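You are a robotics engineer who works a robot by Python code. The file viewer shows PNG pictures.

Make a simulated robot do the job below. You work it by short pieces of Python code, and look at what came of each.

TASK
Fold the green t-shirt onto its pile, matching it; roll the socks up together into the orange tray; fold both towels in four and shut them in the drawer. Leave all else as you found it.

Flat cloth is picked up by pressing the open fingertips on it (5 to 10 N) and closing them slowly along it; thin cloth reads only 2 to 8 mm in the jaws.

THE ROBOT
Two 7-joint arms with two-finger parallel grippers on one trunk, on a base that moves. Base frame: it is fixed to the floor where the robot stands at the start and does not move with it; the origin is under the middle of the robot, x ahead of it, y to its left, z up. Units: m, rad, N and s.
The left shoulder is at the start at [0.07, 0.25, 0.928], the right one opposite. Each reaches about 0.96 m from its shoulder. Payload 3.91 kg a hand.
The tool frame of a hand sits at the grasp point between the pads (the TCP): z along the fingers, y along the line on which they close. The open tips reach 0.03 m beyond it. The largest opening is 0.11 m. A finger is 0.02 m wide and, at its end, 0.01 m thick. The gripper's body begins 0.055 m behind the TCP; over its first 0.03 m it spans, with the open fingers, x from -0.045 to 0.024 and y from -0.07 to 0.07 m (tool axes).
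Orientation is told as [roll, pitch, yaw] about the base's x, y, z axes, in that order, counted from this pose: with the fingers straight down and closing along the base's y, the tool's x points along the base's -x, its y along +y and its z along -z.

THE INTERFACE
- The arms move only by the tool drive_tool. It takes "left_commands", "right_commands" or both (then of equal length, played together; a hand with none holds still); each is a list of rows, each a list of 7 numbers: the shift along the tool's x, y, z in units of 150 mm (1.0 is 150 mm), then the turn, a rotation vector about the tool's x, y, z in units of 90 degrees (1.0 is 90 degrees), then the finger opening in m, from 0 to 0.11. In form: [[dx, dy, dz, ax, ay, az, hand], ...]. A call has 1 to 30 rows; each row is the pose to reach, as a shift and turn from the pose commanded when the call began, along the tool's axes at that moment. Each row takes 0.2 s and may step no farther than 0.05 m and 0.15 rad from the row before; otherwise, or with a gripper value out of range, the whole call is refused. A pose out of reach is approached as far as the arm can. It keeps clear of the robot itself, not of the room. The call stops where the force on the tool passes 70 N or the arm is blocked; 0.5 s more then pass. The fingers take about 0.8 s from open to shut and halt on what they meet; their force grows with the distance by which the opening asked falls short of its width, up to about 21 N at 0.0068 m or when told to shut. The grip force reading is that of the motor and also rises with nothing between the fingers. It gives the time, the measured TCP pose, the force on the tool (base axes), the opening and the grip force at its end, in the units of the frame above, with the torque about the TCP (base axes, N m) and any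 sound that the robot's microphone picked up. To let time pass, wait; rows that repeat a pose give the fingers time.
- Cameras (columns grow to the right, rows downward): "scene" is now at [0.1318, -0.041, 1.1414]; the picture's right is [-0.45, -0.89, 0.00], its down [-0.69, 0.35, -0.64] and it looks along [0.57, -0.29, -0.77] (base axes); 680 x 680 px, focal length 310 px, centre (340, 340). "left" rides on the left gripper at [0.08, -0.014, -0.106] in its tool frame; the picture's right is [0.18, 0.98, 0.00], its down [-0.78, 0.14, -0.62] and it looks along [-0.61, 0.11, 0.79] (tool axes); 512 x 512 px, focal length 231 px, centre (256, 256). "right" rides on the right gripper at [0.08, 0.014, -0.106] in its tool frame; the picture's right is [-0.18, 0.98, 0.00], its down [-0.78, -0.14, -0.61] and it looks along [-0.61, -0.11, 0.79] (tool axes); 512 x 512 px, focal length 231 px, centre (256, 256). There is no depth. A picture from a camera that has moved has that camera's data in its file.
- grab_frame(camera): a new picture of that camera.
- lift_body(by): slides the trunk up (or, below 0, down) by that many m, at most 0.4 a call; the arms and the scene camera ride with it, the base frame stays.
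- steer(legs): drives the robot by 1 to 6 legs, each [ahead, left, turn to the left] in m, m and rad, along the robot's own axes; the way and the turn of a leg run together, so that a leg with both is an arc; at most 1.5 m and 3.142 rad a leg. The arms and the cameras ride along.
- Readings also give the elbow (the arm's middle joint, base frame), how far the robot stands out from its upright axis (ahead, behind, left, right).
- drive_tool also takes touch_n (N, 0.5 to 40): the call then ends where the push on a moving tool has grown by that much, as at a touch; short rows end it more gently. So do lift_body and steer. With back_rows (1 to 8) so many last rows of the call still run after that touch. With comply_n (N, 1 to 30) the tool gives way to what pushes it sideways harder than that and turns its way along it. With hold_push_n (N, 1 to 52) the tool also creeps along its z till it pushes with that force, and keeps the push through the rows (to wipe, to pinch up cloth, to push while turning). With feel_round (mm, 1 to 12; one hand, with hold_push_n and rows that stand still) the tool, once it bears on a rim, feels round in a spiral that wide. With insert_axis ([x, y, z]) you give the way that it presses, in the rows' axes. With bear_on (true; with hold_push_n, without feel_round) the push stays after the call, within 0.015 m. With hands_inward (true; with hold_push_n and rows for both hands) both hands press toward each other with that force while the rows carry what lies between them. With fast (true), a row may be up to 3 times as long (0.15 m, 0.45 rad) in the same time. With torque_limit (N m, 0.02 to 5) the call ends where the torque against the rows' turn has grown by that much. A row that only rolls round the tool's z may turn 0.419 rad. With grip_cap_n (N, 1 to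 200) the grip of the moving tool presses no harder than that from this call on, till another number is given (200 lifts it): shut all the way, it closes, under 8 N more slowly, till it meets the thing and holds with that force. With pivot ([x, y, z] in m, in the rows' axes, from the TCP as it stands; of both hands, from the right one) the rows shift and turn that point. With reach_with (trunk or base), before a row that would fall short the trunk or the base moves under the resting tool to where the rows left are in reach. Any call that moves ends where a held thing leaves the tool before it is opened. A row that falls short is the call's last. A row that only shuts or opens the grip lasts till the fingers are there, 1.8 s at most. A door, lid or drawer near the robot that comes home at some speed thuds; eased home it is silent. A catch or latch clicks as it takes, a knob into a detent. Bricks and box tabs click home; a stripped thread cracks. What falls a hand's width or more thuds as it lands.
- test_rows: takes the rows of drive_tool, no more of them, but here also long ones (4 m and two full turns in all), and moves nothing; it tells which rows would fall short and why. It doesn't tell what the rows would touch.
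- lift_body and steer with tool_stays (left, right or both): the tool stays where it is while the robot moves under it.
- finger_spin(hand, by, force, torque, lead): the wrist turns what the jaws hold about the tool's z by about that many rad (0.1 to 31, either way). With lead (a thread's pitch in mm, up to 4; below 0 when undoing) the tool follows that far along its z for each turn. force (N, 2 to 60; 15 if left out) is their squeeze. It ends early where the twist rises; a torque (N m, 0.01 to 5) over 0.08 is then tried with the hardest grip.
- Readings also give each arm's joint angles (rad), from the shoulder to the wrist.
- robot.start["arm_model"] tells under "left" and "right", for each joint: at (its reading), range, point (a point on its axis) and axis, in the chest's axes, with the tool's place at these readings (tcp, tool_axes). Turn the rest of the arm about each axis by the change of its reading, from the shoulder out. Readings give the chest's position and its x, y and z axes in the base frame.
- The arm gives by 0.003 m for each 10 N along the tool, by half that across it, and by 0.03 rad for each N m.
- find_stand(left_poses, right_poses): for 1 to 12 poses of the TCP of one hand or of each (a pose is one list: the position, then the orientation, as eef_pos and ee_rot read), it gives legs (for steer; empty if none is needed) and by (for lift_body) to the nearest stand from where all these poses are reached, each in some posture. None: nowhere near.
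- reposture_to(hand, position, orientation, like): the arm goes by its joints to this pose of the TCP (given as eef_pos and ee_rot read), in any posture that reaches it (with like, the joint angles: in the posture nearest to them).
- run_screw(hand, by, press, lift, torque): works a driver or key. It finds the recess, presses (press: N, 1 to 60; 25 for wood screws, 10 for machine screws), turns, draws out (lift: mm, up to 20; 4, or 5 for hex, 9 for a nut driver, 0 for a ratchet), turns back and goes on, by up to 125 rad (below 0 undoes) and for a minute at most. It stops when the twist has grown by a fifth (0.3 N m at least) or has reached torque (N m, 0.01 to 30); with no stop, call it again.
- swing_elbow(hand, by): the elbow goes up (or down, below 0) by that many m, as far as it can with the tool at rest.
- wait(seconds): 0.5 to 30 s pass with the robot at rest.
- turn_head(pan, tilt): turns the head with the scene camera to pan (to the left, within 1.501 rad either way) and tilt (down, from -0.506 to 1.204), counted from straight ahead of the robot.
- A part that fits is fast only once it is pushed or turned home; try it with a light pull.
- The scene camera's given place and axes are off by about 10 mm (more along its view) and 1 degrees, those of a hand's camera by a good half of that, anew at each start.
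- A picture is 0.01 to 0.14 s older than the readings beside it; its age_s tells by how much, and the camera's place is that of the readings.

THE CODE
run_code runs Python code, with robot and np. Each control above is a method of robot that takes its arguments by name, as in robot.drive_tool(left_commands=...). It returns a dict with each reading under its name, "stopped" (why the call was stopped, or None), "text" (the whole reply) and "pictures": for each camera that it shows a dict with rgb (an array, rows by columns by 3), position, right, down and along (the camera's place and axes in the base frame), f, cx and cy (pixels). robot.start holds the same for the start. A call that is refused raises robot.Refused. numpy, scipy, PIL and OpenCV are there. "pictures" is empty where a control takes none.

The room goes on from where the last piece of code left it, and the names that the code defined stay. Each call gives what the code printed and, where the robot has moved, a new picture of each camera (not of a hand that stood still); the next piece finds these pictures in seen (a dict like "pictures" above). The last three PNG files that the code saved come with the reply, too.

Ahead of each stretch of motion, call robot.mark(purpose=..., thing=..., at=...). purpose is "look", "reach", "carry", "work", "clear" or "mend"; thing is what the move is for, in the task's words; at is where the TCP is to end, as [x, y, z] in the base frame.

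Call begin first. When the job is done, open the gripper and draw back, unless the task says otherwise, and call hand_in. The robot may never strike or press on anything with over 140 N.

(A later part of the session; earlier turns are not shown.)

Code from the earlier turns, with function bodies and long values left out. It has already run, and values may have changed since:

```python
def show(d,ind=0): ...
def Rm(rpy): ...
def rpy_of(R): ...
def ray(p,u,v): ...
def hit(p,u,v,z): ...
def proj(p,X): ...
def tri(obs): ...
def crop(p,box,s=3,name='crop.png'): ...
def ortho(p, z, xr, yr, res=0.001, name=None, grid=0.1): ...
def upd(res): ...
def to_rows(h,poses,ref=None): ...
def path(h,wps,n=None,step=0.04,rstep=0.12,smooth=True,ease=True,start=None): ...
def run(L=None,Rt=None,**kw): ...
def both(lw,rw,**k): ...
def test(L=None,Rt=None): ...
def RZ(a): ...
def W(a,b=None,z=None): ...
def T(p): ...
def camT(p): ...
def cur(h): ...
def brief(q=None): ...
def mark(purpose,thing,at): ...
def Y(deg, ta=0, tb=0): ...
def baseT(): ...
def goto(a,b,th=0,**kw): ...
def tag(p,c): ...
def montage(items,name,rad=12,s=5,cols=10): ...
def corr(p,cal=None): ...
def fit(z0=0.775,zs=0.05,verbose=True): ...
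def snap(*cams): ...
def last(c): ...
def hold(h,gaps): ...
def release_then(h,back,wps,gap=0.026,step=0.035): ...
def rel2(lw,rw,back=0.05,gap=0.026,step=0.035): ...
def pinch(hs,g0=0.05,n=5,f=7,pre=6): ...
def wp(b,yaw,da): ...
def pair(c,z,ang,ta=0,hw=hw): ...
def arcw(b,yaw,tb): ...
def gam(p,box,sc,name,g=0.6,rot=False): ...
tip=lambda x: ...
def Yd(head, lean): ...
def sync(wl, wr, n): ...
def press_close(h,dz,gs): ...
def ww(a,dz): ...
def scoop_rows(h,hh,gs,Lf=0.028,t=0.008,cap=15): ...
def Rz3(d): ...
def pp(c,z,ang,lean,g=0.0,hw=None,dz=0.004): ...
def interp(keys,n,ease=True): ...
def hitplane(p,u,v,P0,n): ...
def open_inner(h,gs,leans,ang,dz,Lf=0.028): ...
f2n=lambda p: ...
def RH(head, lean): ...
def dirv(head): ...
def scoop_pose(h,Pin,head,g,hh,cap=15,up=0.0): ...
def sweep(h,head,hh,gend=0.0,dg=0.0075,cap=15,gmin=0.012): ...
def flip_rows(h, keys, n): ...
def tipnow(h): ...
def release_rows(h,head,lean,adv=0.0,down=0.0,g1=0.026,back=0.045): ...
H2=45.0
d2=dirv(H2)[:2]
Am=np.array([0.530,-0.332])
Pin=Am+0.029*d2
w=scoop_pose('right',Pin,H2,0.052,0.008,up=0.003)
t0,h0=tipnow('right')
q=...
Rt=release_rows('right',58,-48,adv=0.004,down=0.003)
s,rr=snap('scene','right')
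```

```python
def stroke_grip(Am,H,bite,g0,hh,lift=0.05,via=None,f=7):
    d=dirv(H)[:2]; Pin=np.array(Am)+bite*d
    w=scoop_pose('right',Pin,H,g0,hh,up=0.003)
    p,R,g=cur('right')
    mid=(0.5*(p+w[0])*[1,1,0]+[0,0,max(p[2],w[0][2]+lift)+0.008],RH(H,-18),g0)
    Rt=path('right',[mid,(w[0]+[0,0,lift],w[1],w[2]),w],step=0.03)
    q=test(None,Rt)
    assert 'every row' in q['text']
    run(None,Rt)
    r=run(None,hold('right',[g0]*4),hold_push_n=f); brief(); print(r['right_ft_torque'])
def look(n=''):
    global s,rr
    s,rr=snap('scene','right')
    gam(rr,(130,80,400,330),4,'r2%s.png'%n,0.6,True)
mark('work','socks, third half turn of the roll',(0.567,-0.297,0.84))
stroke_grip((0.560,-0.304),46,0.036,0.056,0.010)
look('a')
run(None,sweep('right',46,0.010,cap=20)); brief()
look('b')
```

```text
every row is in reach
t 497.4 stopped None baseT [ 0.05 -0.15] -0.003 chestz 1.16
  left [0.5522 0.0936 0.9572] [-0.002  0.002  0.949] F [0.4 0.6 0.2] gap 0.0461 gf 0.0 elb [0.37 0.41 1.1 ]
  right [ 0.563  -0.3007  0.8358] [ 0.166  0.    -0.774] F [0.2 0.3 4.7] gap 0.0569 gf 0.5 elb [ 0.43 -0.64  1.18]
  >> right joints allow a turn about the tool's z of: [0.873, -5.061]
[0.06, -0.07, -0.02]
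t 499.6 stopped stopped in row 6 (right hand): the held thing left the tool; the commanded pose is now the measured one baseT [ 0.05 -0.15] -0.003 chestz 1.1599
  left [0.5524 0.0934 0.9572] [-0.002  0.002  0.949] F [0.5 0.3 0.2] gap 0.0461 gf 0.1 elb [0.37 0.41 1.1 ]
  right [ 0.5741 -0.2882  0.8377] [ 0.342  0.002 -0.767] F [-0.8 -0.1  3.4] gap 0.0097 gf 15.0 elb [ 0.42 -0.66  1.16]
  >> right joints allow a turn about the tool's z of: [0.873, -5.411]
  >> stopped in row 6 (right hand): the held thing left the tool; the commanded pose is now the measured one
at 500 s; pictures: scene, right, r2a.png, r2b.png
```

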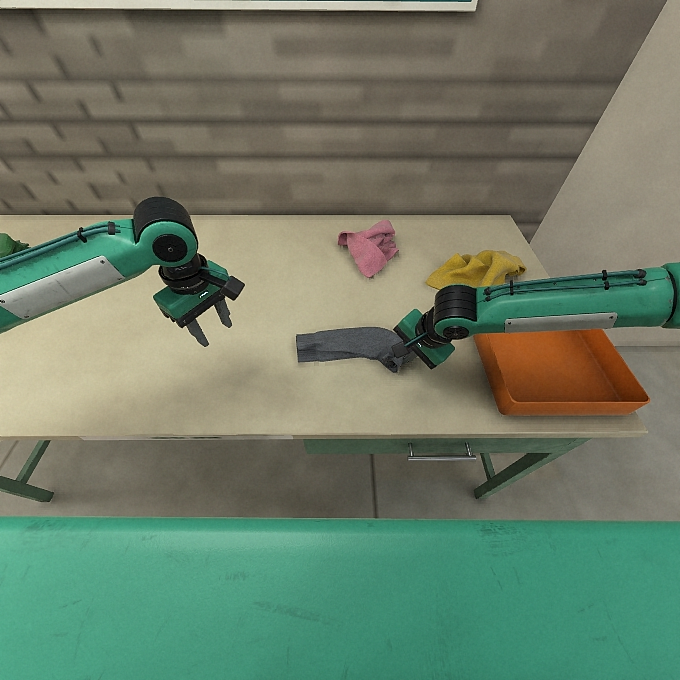

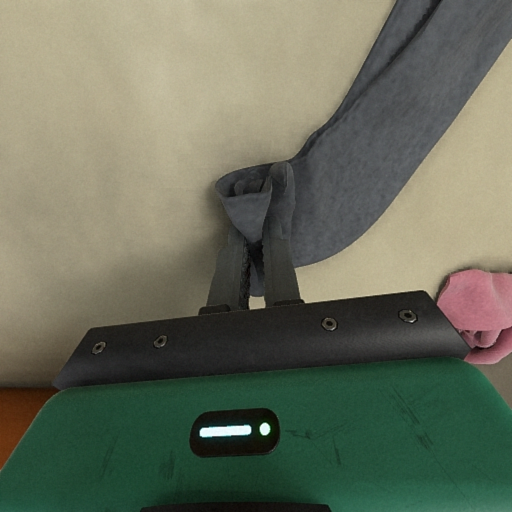

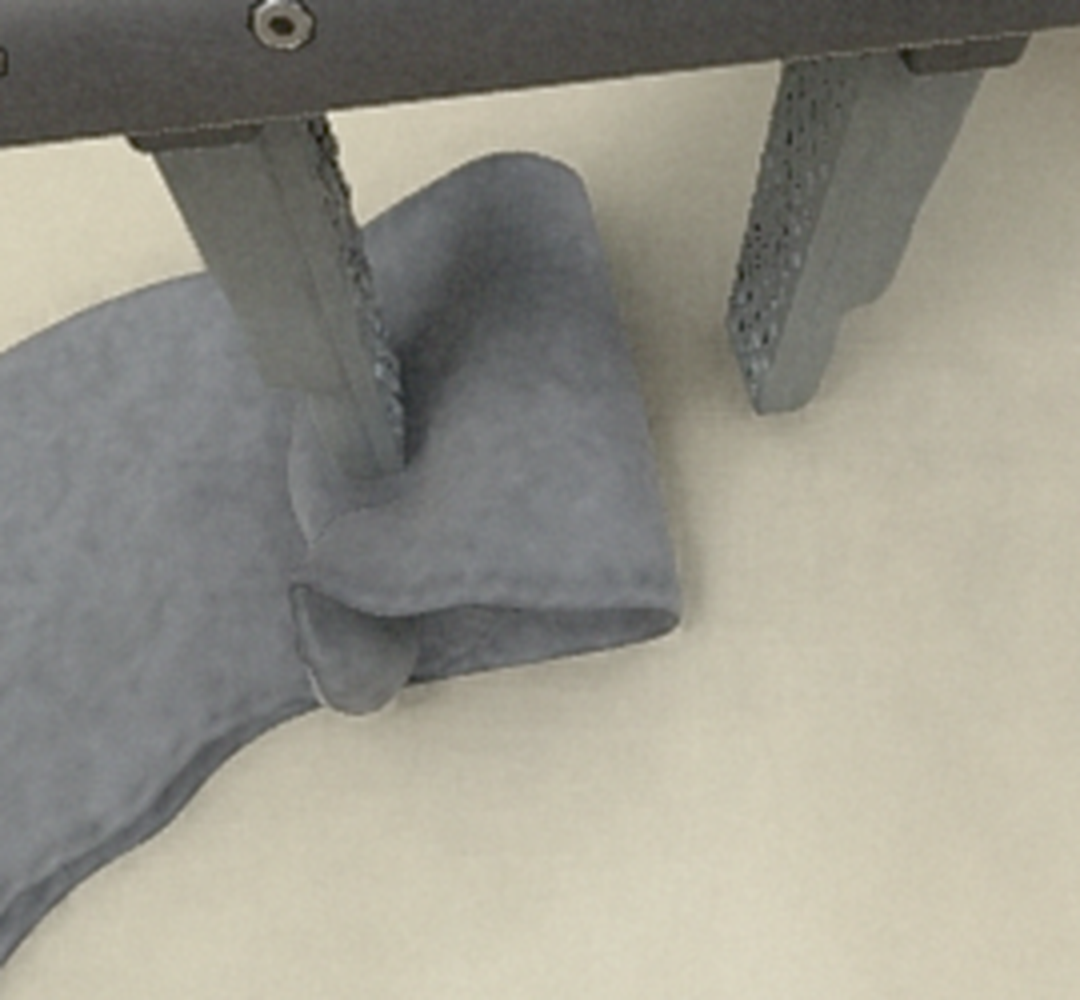

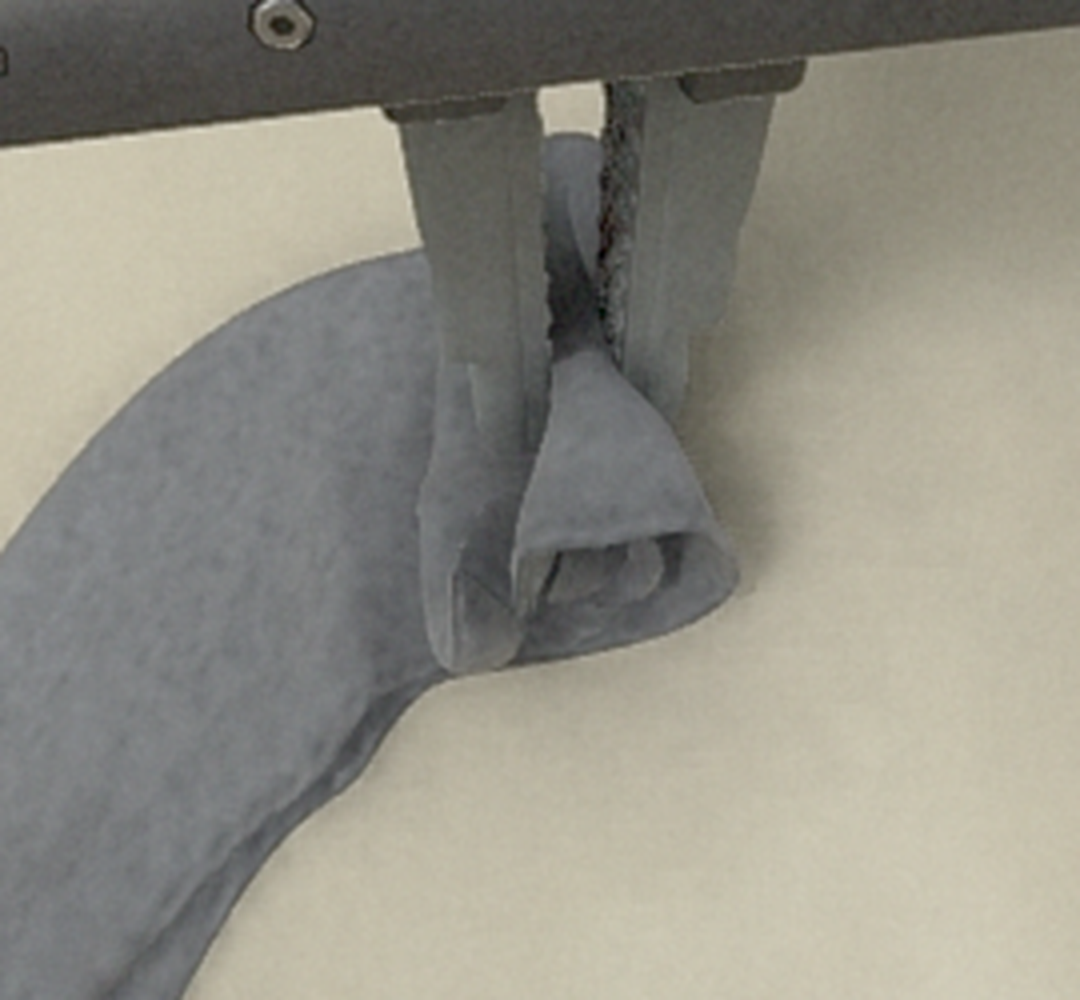

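```python
def flip(H0,H1,D,hend=0.024,htop=0.046,lean1=-50,n=13):
    t0,h0=tipnow('right'); R=cur('right')[1]
    l0=np.degrees(np.arcsin(np.dot(R[:,2],dirv(H0))))
    dd=dirv(0.5*(H0+H1))[:2]
    P=lambda d: tuple(t0+d*dd)
    Hh=lambda f: H0+f*(H1-H0)
    Rt=flip_rows('right',[(0,*P(0),h0,H0,l0),(0.3,*P(0.14*D),htop-0.008,Hh(0.2),l0+0.28*(lean1-l0)),(0.65,*P(0.57*D),htop,Hh(0.62),l0+0.68*(lean1-l0)),(1,*P(D),hend,H1,lean1)],n)
    Rt=hold('right',[0.0])+Rt
    q=test(None,Rt); assert 'every row' in q['text']
    run(None,Rt); brief()
flip(46,76,0.085)
look('a'); gam(s,(280,290,500,450),4,'s2.png',0.7)
```

```text
every row is in reach
Traceback (most recent call last):
  File "code124", line 11, in <module>
    flip(46,76,0.085)
    ~~~~^^^^^^^^^^^^^
  File "code124", line 10, in flip
    run(None,Rt); brief()
    ~~~^^^^^^^^^
  File "code4", line 55, in run
    q=upd(robot.drive_tool(**a,**kw))
          ~~~~~~~~~~~~~~~~^^^^^^^^^^
Refused: row 8 steps farther than a row can; nothing moved
at 500 s; pictures: scene
```

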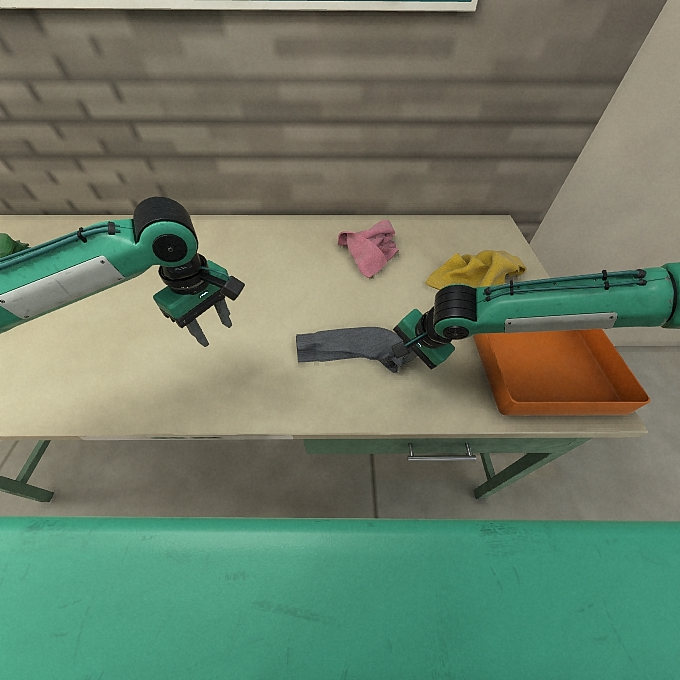

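```python
flip(46,76,0.085,n=15)
look('a'); gam(s,(280,290,500,450),4,'s2.png',0.7)
```

```text
every row is in reach
t 503.4 stopped None baseT [ 0.05 -0.15] -0.003 chestz 1.1598
  left [0.5523 0.094  0.9572] [-0.002  0.002  0.949] F [0.3 0.2 0. ] gap 0.0461 gf 0.0 elb [0.37 0.41 1.1 ]
  right [ 0.6271 -0.1856  0.8425] [-0.869  0.    -0.245] F [-0.1 -0.8  0.3] gap 0.0086 gf 20.6 elb [ 0.51 -0.33  1.16]
  >> right joints allow a turn about the tool's z of: [1.571, -4.363]
at 503 s; pictures: scene, right, r2a.png, s2.png
```

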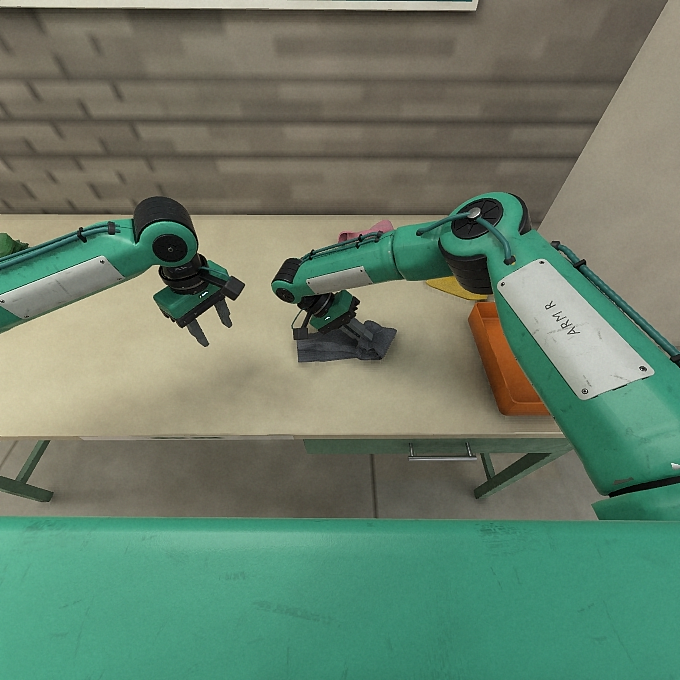

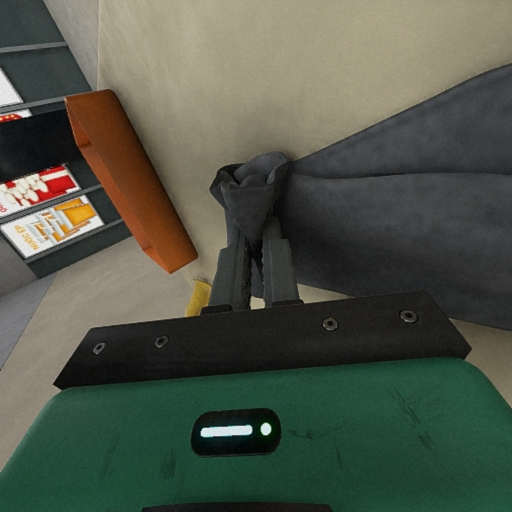

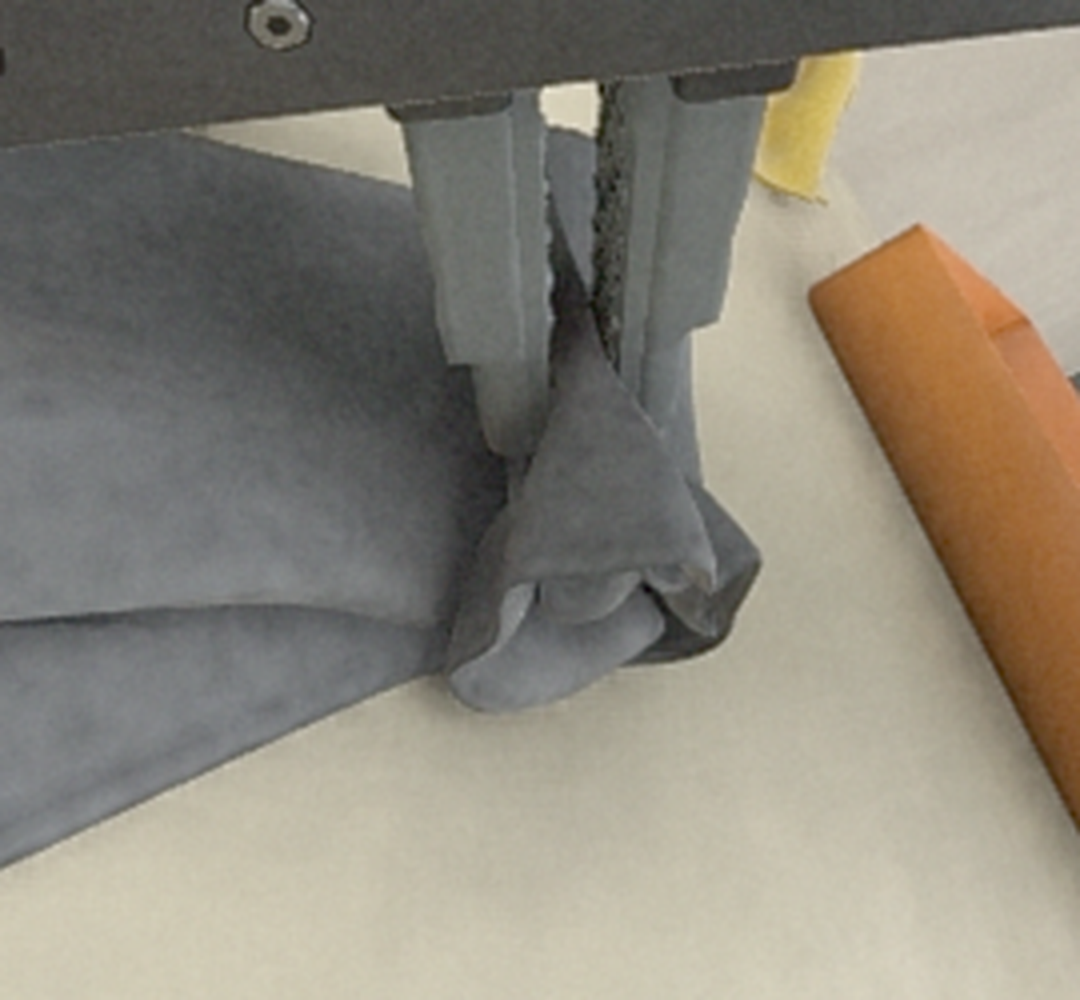

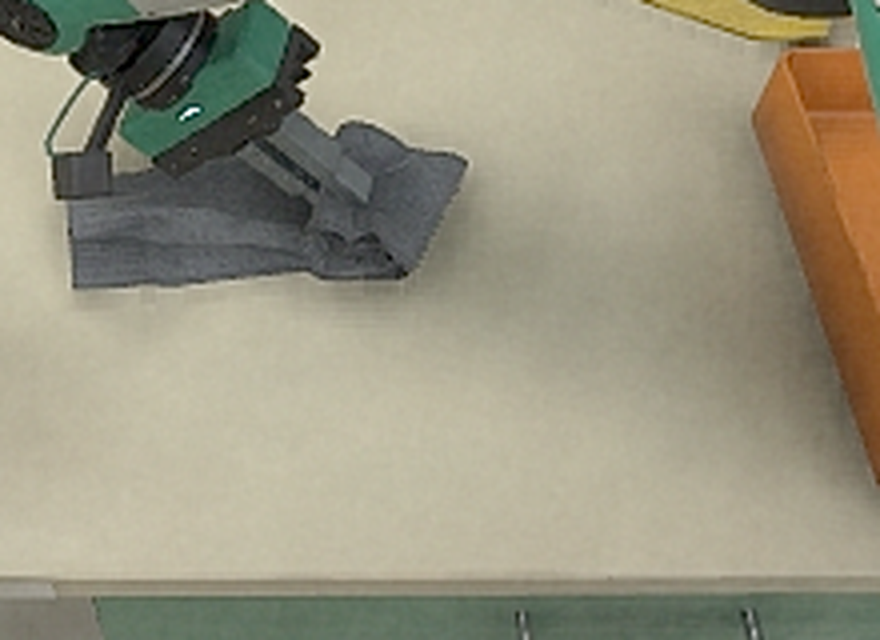

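```python
Rt=release_rows('right',76,-52,adv=0.002,down=0.003,g1=0.032)
run(None,Rt); brief()
look('a')
gam(s,(280,290,500,450),4,'s2.png',0.7)
ortho(s,0.82,(0.45,0.72),(-0.42,-0.02),0.0004,'o.png',0.02)
```

```text
t 506.0 stopped None baseT [ 0.05 -0.15] -0.003 chestz 1.1613
  left [0.5525 0.094  0.957 ] [-0.002  0.002  0.949] F [0.5 0.3 0.2] gap 0.0461 gf 0.0 elb [0.37 0.41 1.1 ]
  right [ 0.6352 -0.1559  0.8757] [-0.909 -0.002 -0.247] F [ 0.4 -0.9 -0.2] gap 0.0324 gf 0.1 elb [ 0.51 -0.3   1.17]
  >> right joints allow a turn about the tool's z of: [1.745, -4.363]
at 506 s; pictures: scene, right, r2a.png, s2.png, o.png
```

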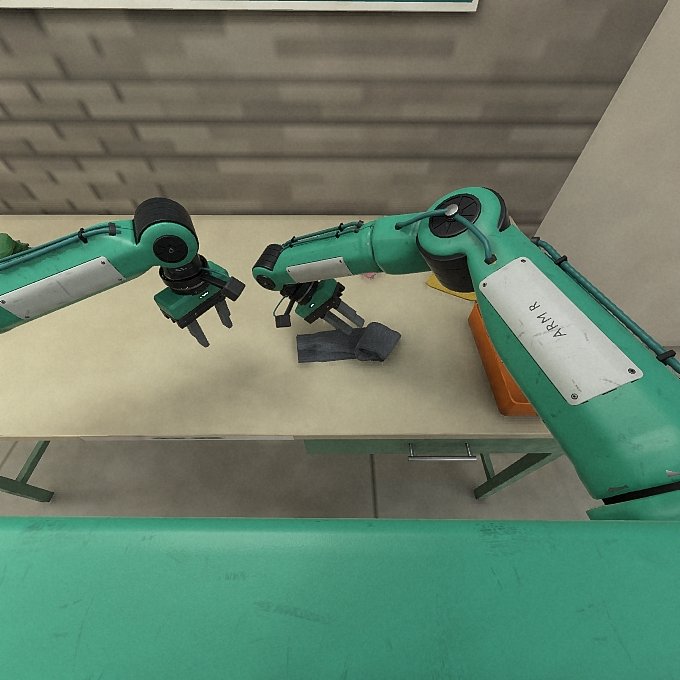

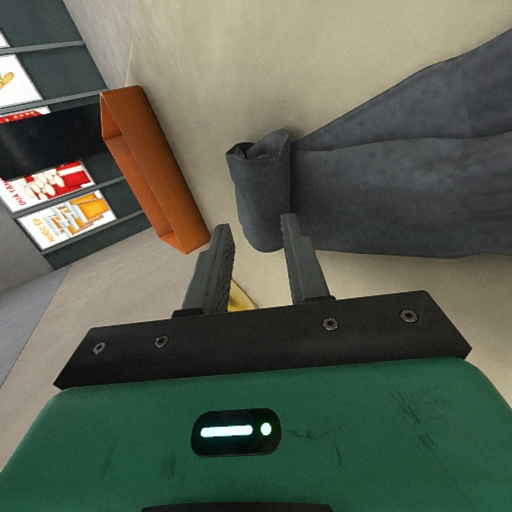

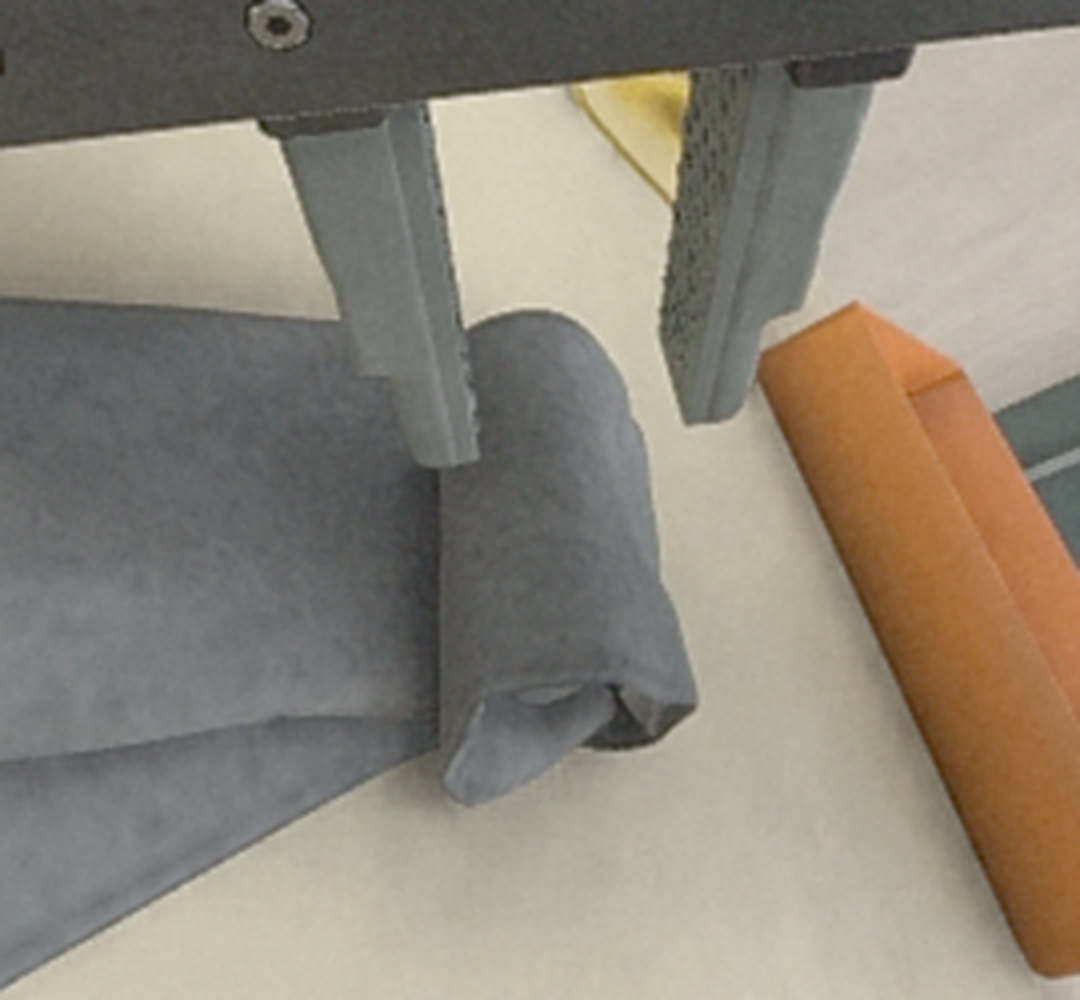

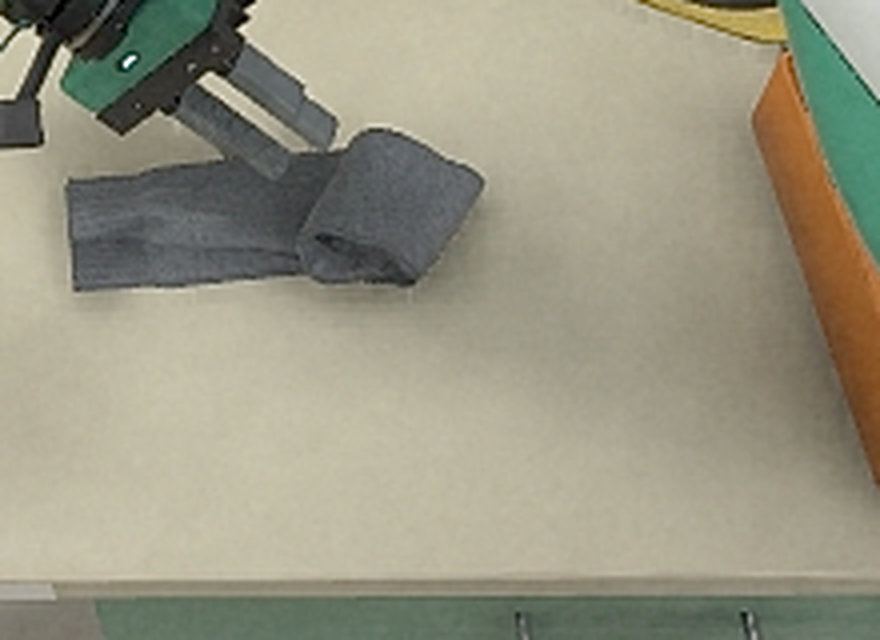

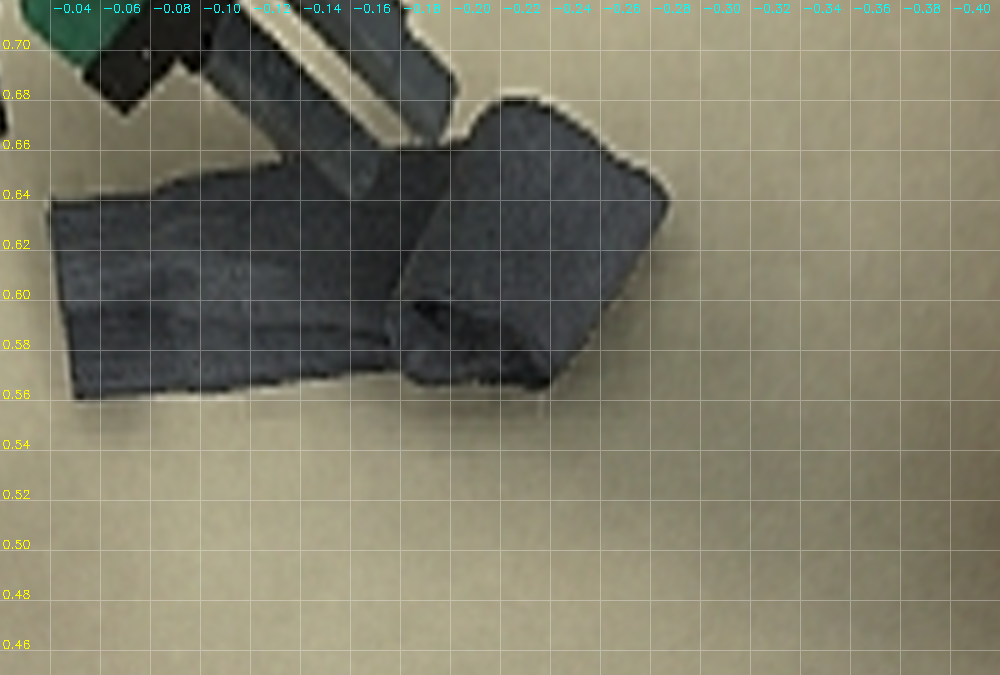

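```python
mark('work','socks, fourth half turn of the roll',(0.615,-0.24,0.84))
stroke_grip((0.599,-0.261),61,0.048,0.068,0.012)
look('a')
run(None,sweep('right',61,0.012,cap=22,gmin=0.016)); brief()
look('b')
```

```text
every row is in reach
t 509.7 stopped None baseT [ 0.05 -0.15] -0.003 chestz 1.1577
  left [0.5521 0.0937 0.9572] [-0.002  0.002  0.949] F [0.5 0.1 0.3] gap 0.0461 gf 0.1 elb [0.37 0.41 1.1 ]
  right [ 0.6039 -0.2525  0.8362] [ 0.162  0.002 -0.501] F [-0.7  0.2  4.5] gap 0.0677 gf 0.3 elb [ 0.46 -0.6   1.17]
  >> right joints allow a turn about the tool's z of: [1.222, -4.712]
[0.08, -0.11, -0.02]
t 512.2 stopped None baseT [ 0.05 -0.15] -0.003 chestz 1.1576
  left [0.5522 0.0936 0.9572] [-0.002  0.002  0.949] F [0.6 0.5 0.3] gap 0.0461 gf 0.1 elb [0.37 0.41 1.1 ]
  right [ 0.6134 -0.2353  0.8367] [ 0.381  0.004 -0.512] F [-0.2  0.6  3.6] gap 0.0086 gf 20.3 elb [ 0.45 -0.62  1.15]
  >> right joints allow a turn about the tool's z of: [1.222, -4.887]
at 512 s; pictures: scene, right, r2a.png, r2b.png
```

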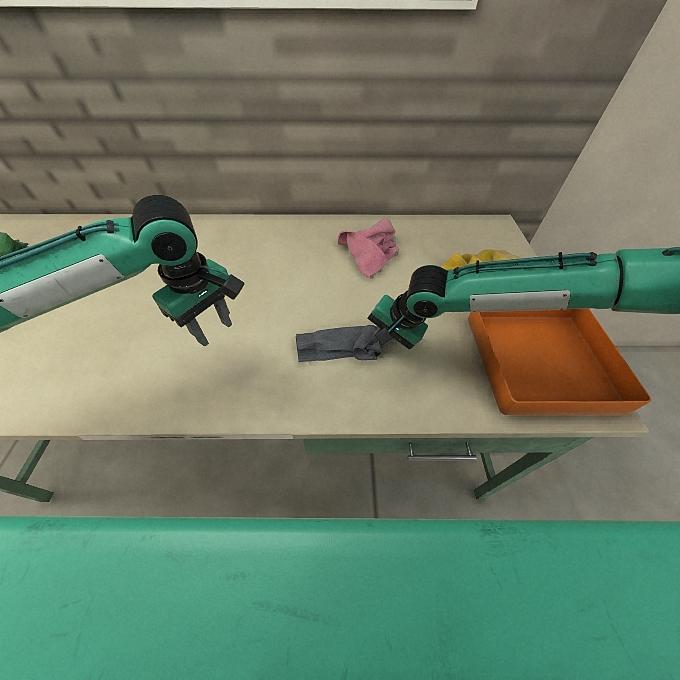

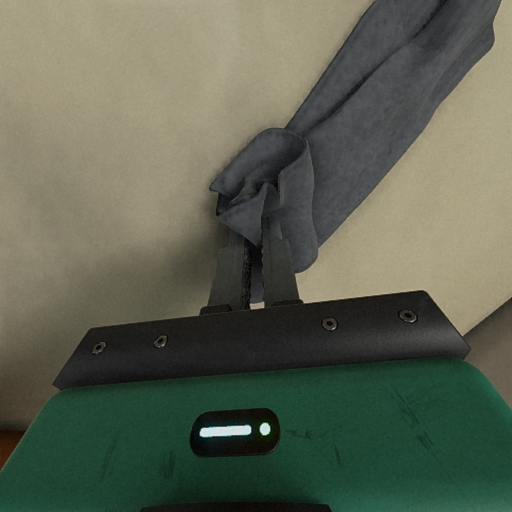

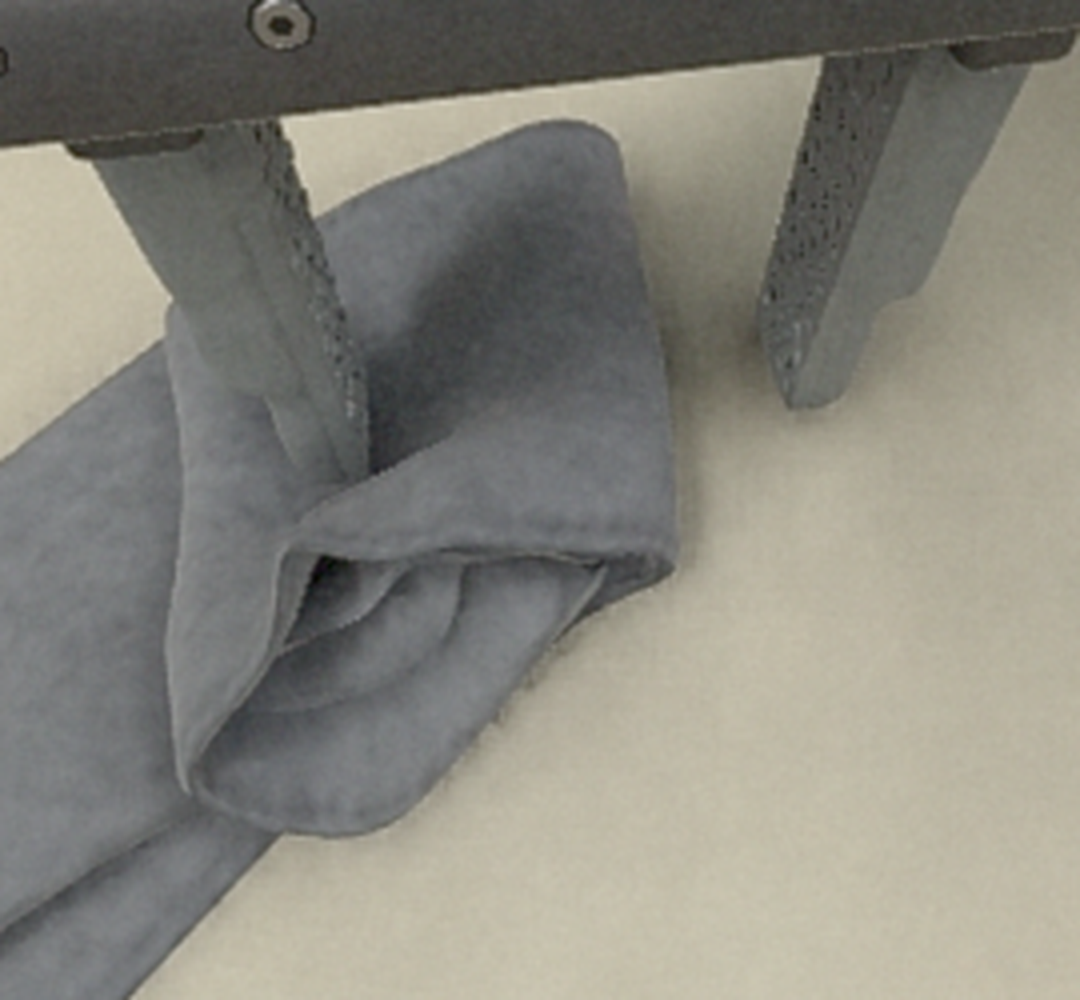

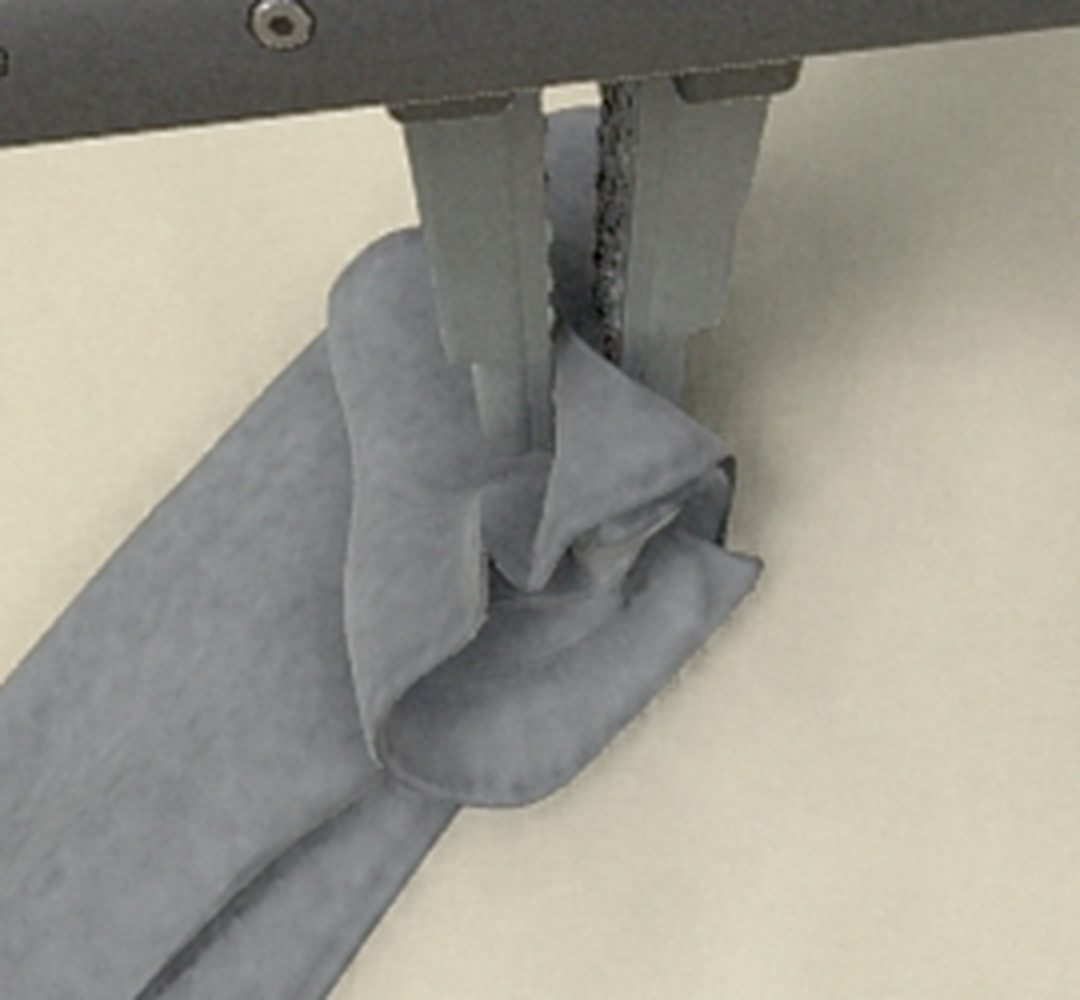

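```python
def flip(H0,H1,D,Hd=None,hend=0.024,htop=0.046,lean1=-50,n=15):
    t0,h0=tipnow('right'); R=cur('right')[1]
    l0=np.degrees(np.arcsin(np.dot(R[:,2],dirv(H0))))
    dd=dirv(0.5*(H0+H1) if Hd is None else Hd)[:2]
    P=lambda d: tuple(t0+d*dd)
    Hh=lambda f: H0+f*(H1-H0)
    Rt=flip_rows('right',[(0,*P(0),h0,H0,l0),(0.3,*P(0.14*D),htop-0.008,Hh(0.25),l0+0.29*(lean1-l0)),(0.65,*P(0.57*D),htop,Hh(0.64),l0+0.66*(lean1-l0)),(1,*P(D),hend,H1,lean1)],n)
    q=test(None,Rt); assert 'every row' in q['text']
    run(None,Rt); brief()
print(tipnow('right'))
flip(61,93,0.085,Hd=86,hend=0.03,htop=0.055,lean1=-54,n=16)
look('a'); gam(s,(280,290,500,450),4,'s2.png',0.7)
```

```text
(array([ 0.61845854, -0.22621829]), np.float64(0.009707996913985162))
every row is in reach
t 515.8 stopped None baseT [ 0.05 -0.15] -0.003 chestz 1.1596
  left [0.5522 0.0943 0.9571] [-0.002  0.002  0.949] F [ 0.2 -0.   0.3] gap 0.0461 gf 0.1 elb [0.37 0.41 1.1 ]
  right [ 0.6225 -0.1175  0.8459] [-0.946  0.     0.057] F [-0.2 -1.   0.4] gap 0.0079 gf 18.7 elb [ 0.49 -0.26  1.16]
  >> right joints allow a turn about the tool's z of: [1.745, -4.189]
at 516 s; pictures: scene, right, r2a.png, s2.png
```

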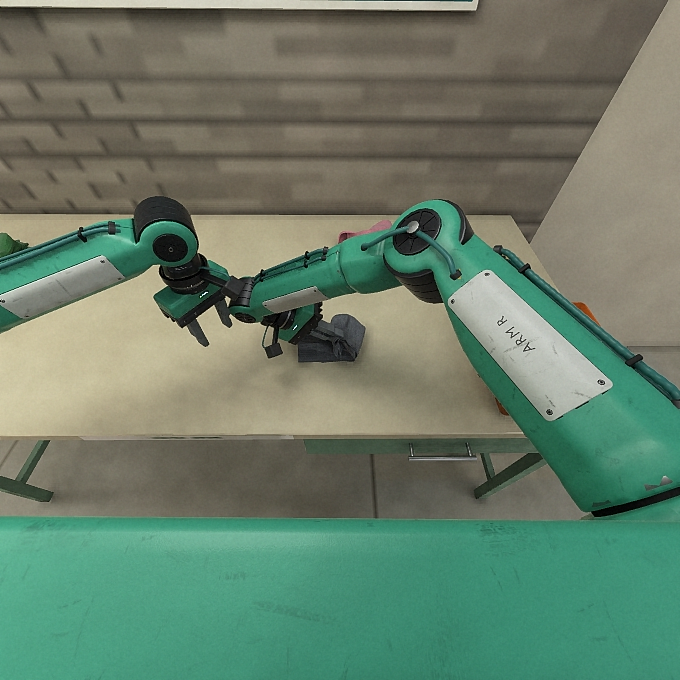

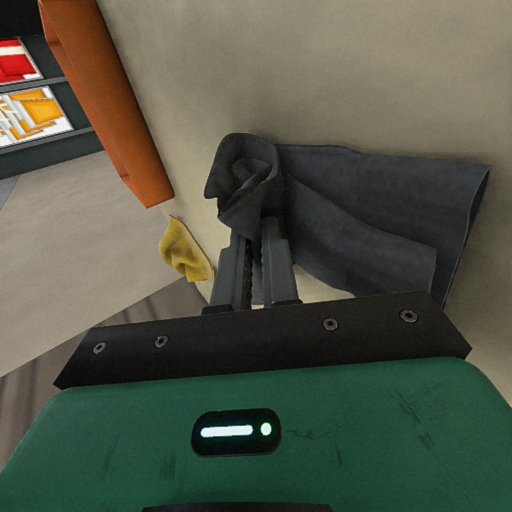

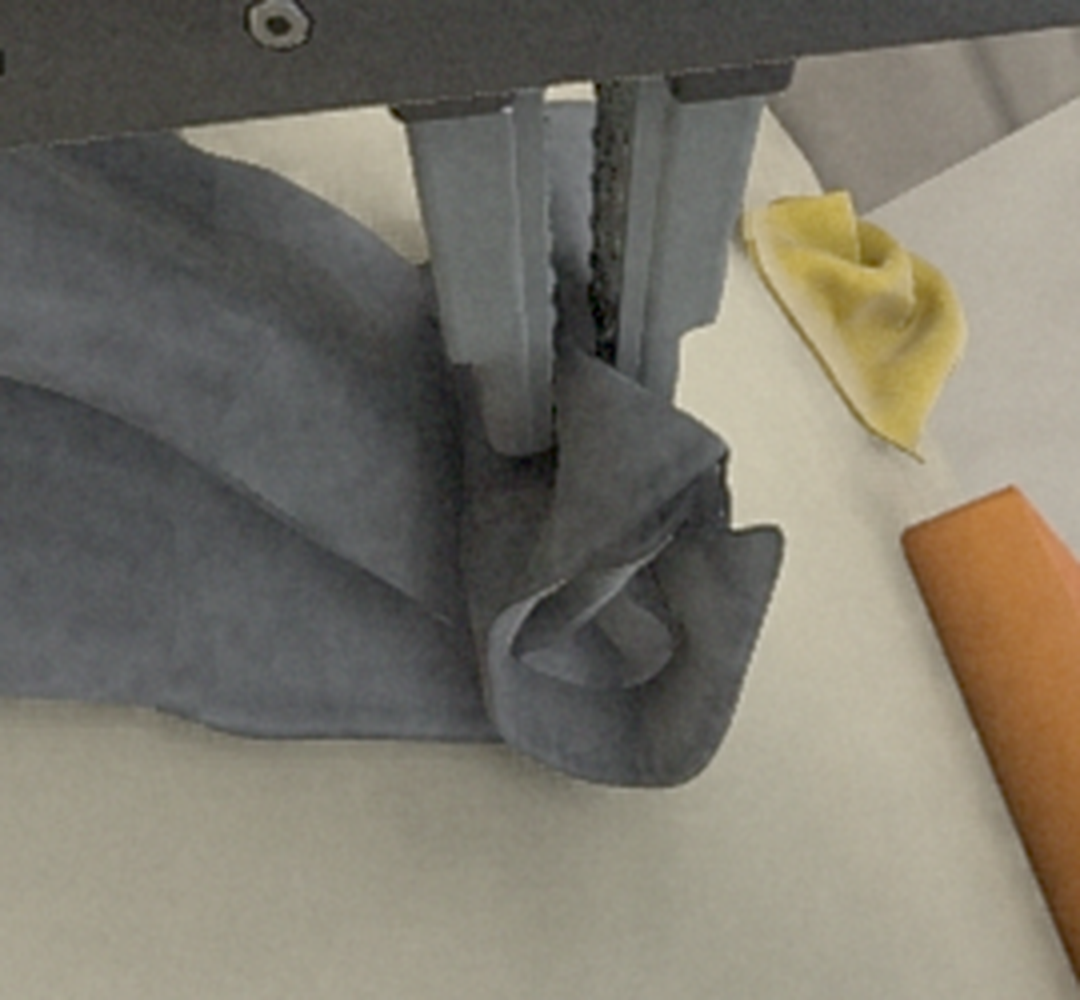

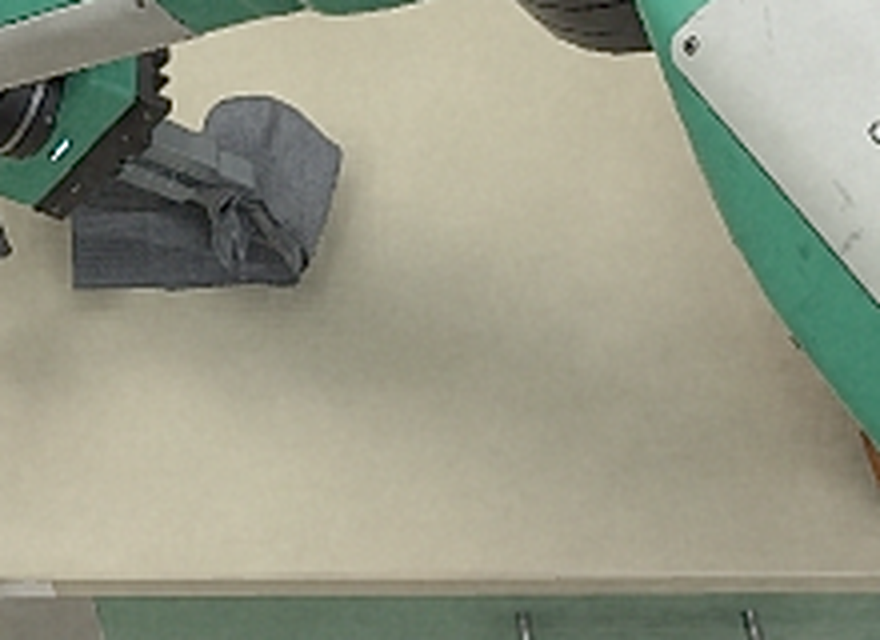

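```python
Rt=release_rows('right',93,-54,adv=0.006,down=0.003,g1=0.036,back=0.04)
L=path('left',[((0.56,0.27,0.98),Y(45),0.046)],n=len(Rt))
run(L,Rt); brief()
look('a')
gam(s,(260,290,480,450),4,'s2.png',0.7)
ortho(s,0.82,(0.45,0.75),(-0.32,0.08),0.0004,'o.png',0.02)
```

```text
t 518.3 stopped None baseT [ 0.05 -0.15] -0.003 chestz 1.1608
  left [0.5597 0.2693 0.9806] [0.    0.    0.792] F [ 0.6 -0.   0.2] gap 0.0461 gf 0.0 elb [0.26 0.48 1.13]
  right [ 0.6214 -0.0874  0.8765] [-0.946 -0.004  0.055] F [-0.1 -1.   0.3] gap 0.036 gf 0.2 elb [ 0.49 -0.24  1.16]
  >> left joints allow a turn about the tool's z of: [4.363, -1.396]
  >> right joints allow a turn about the tool's z of: [1.745, -4.189]
at 518 s; pictures: scene, right, left, r2a.png, s2.png, o.png
```

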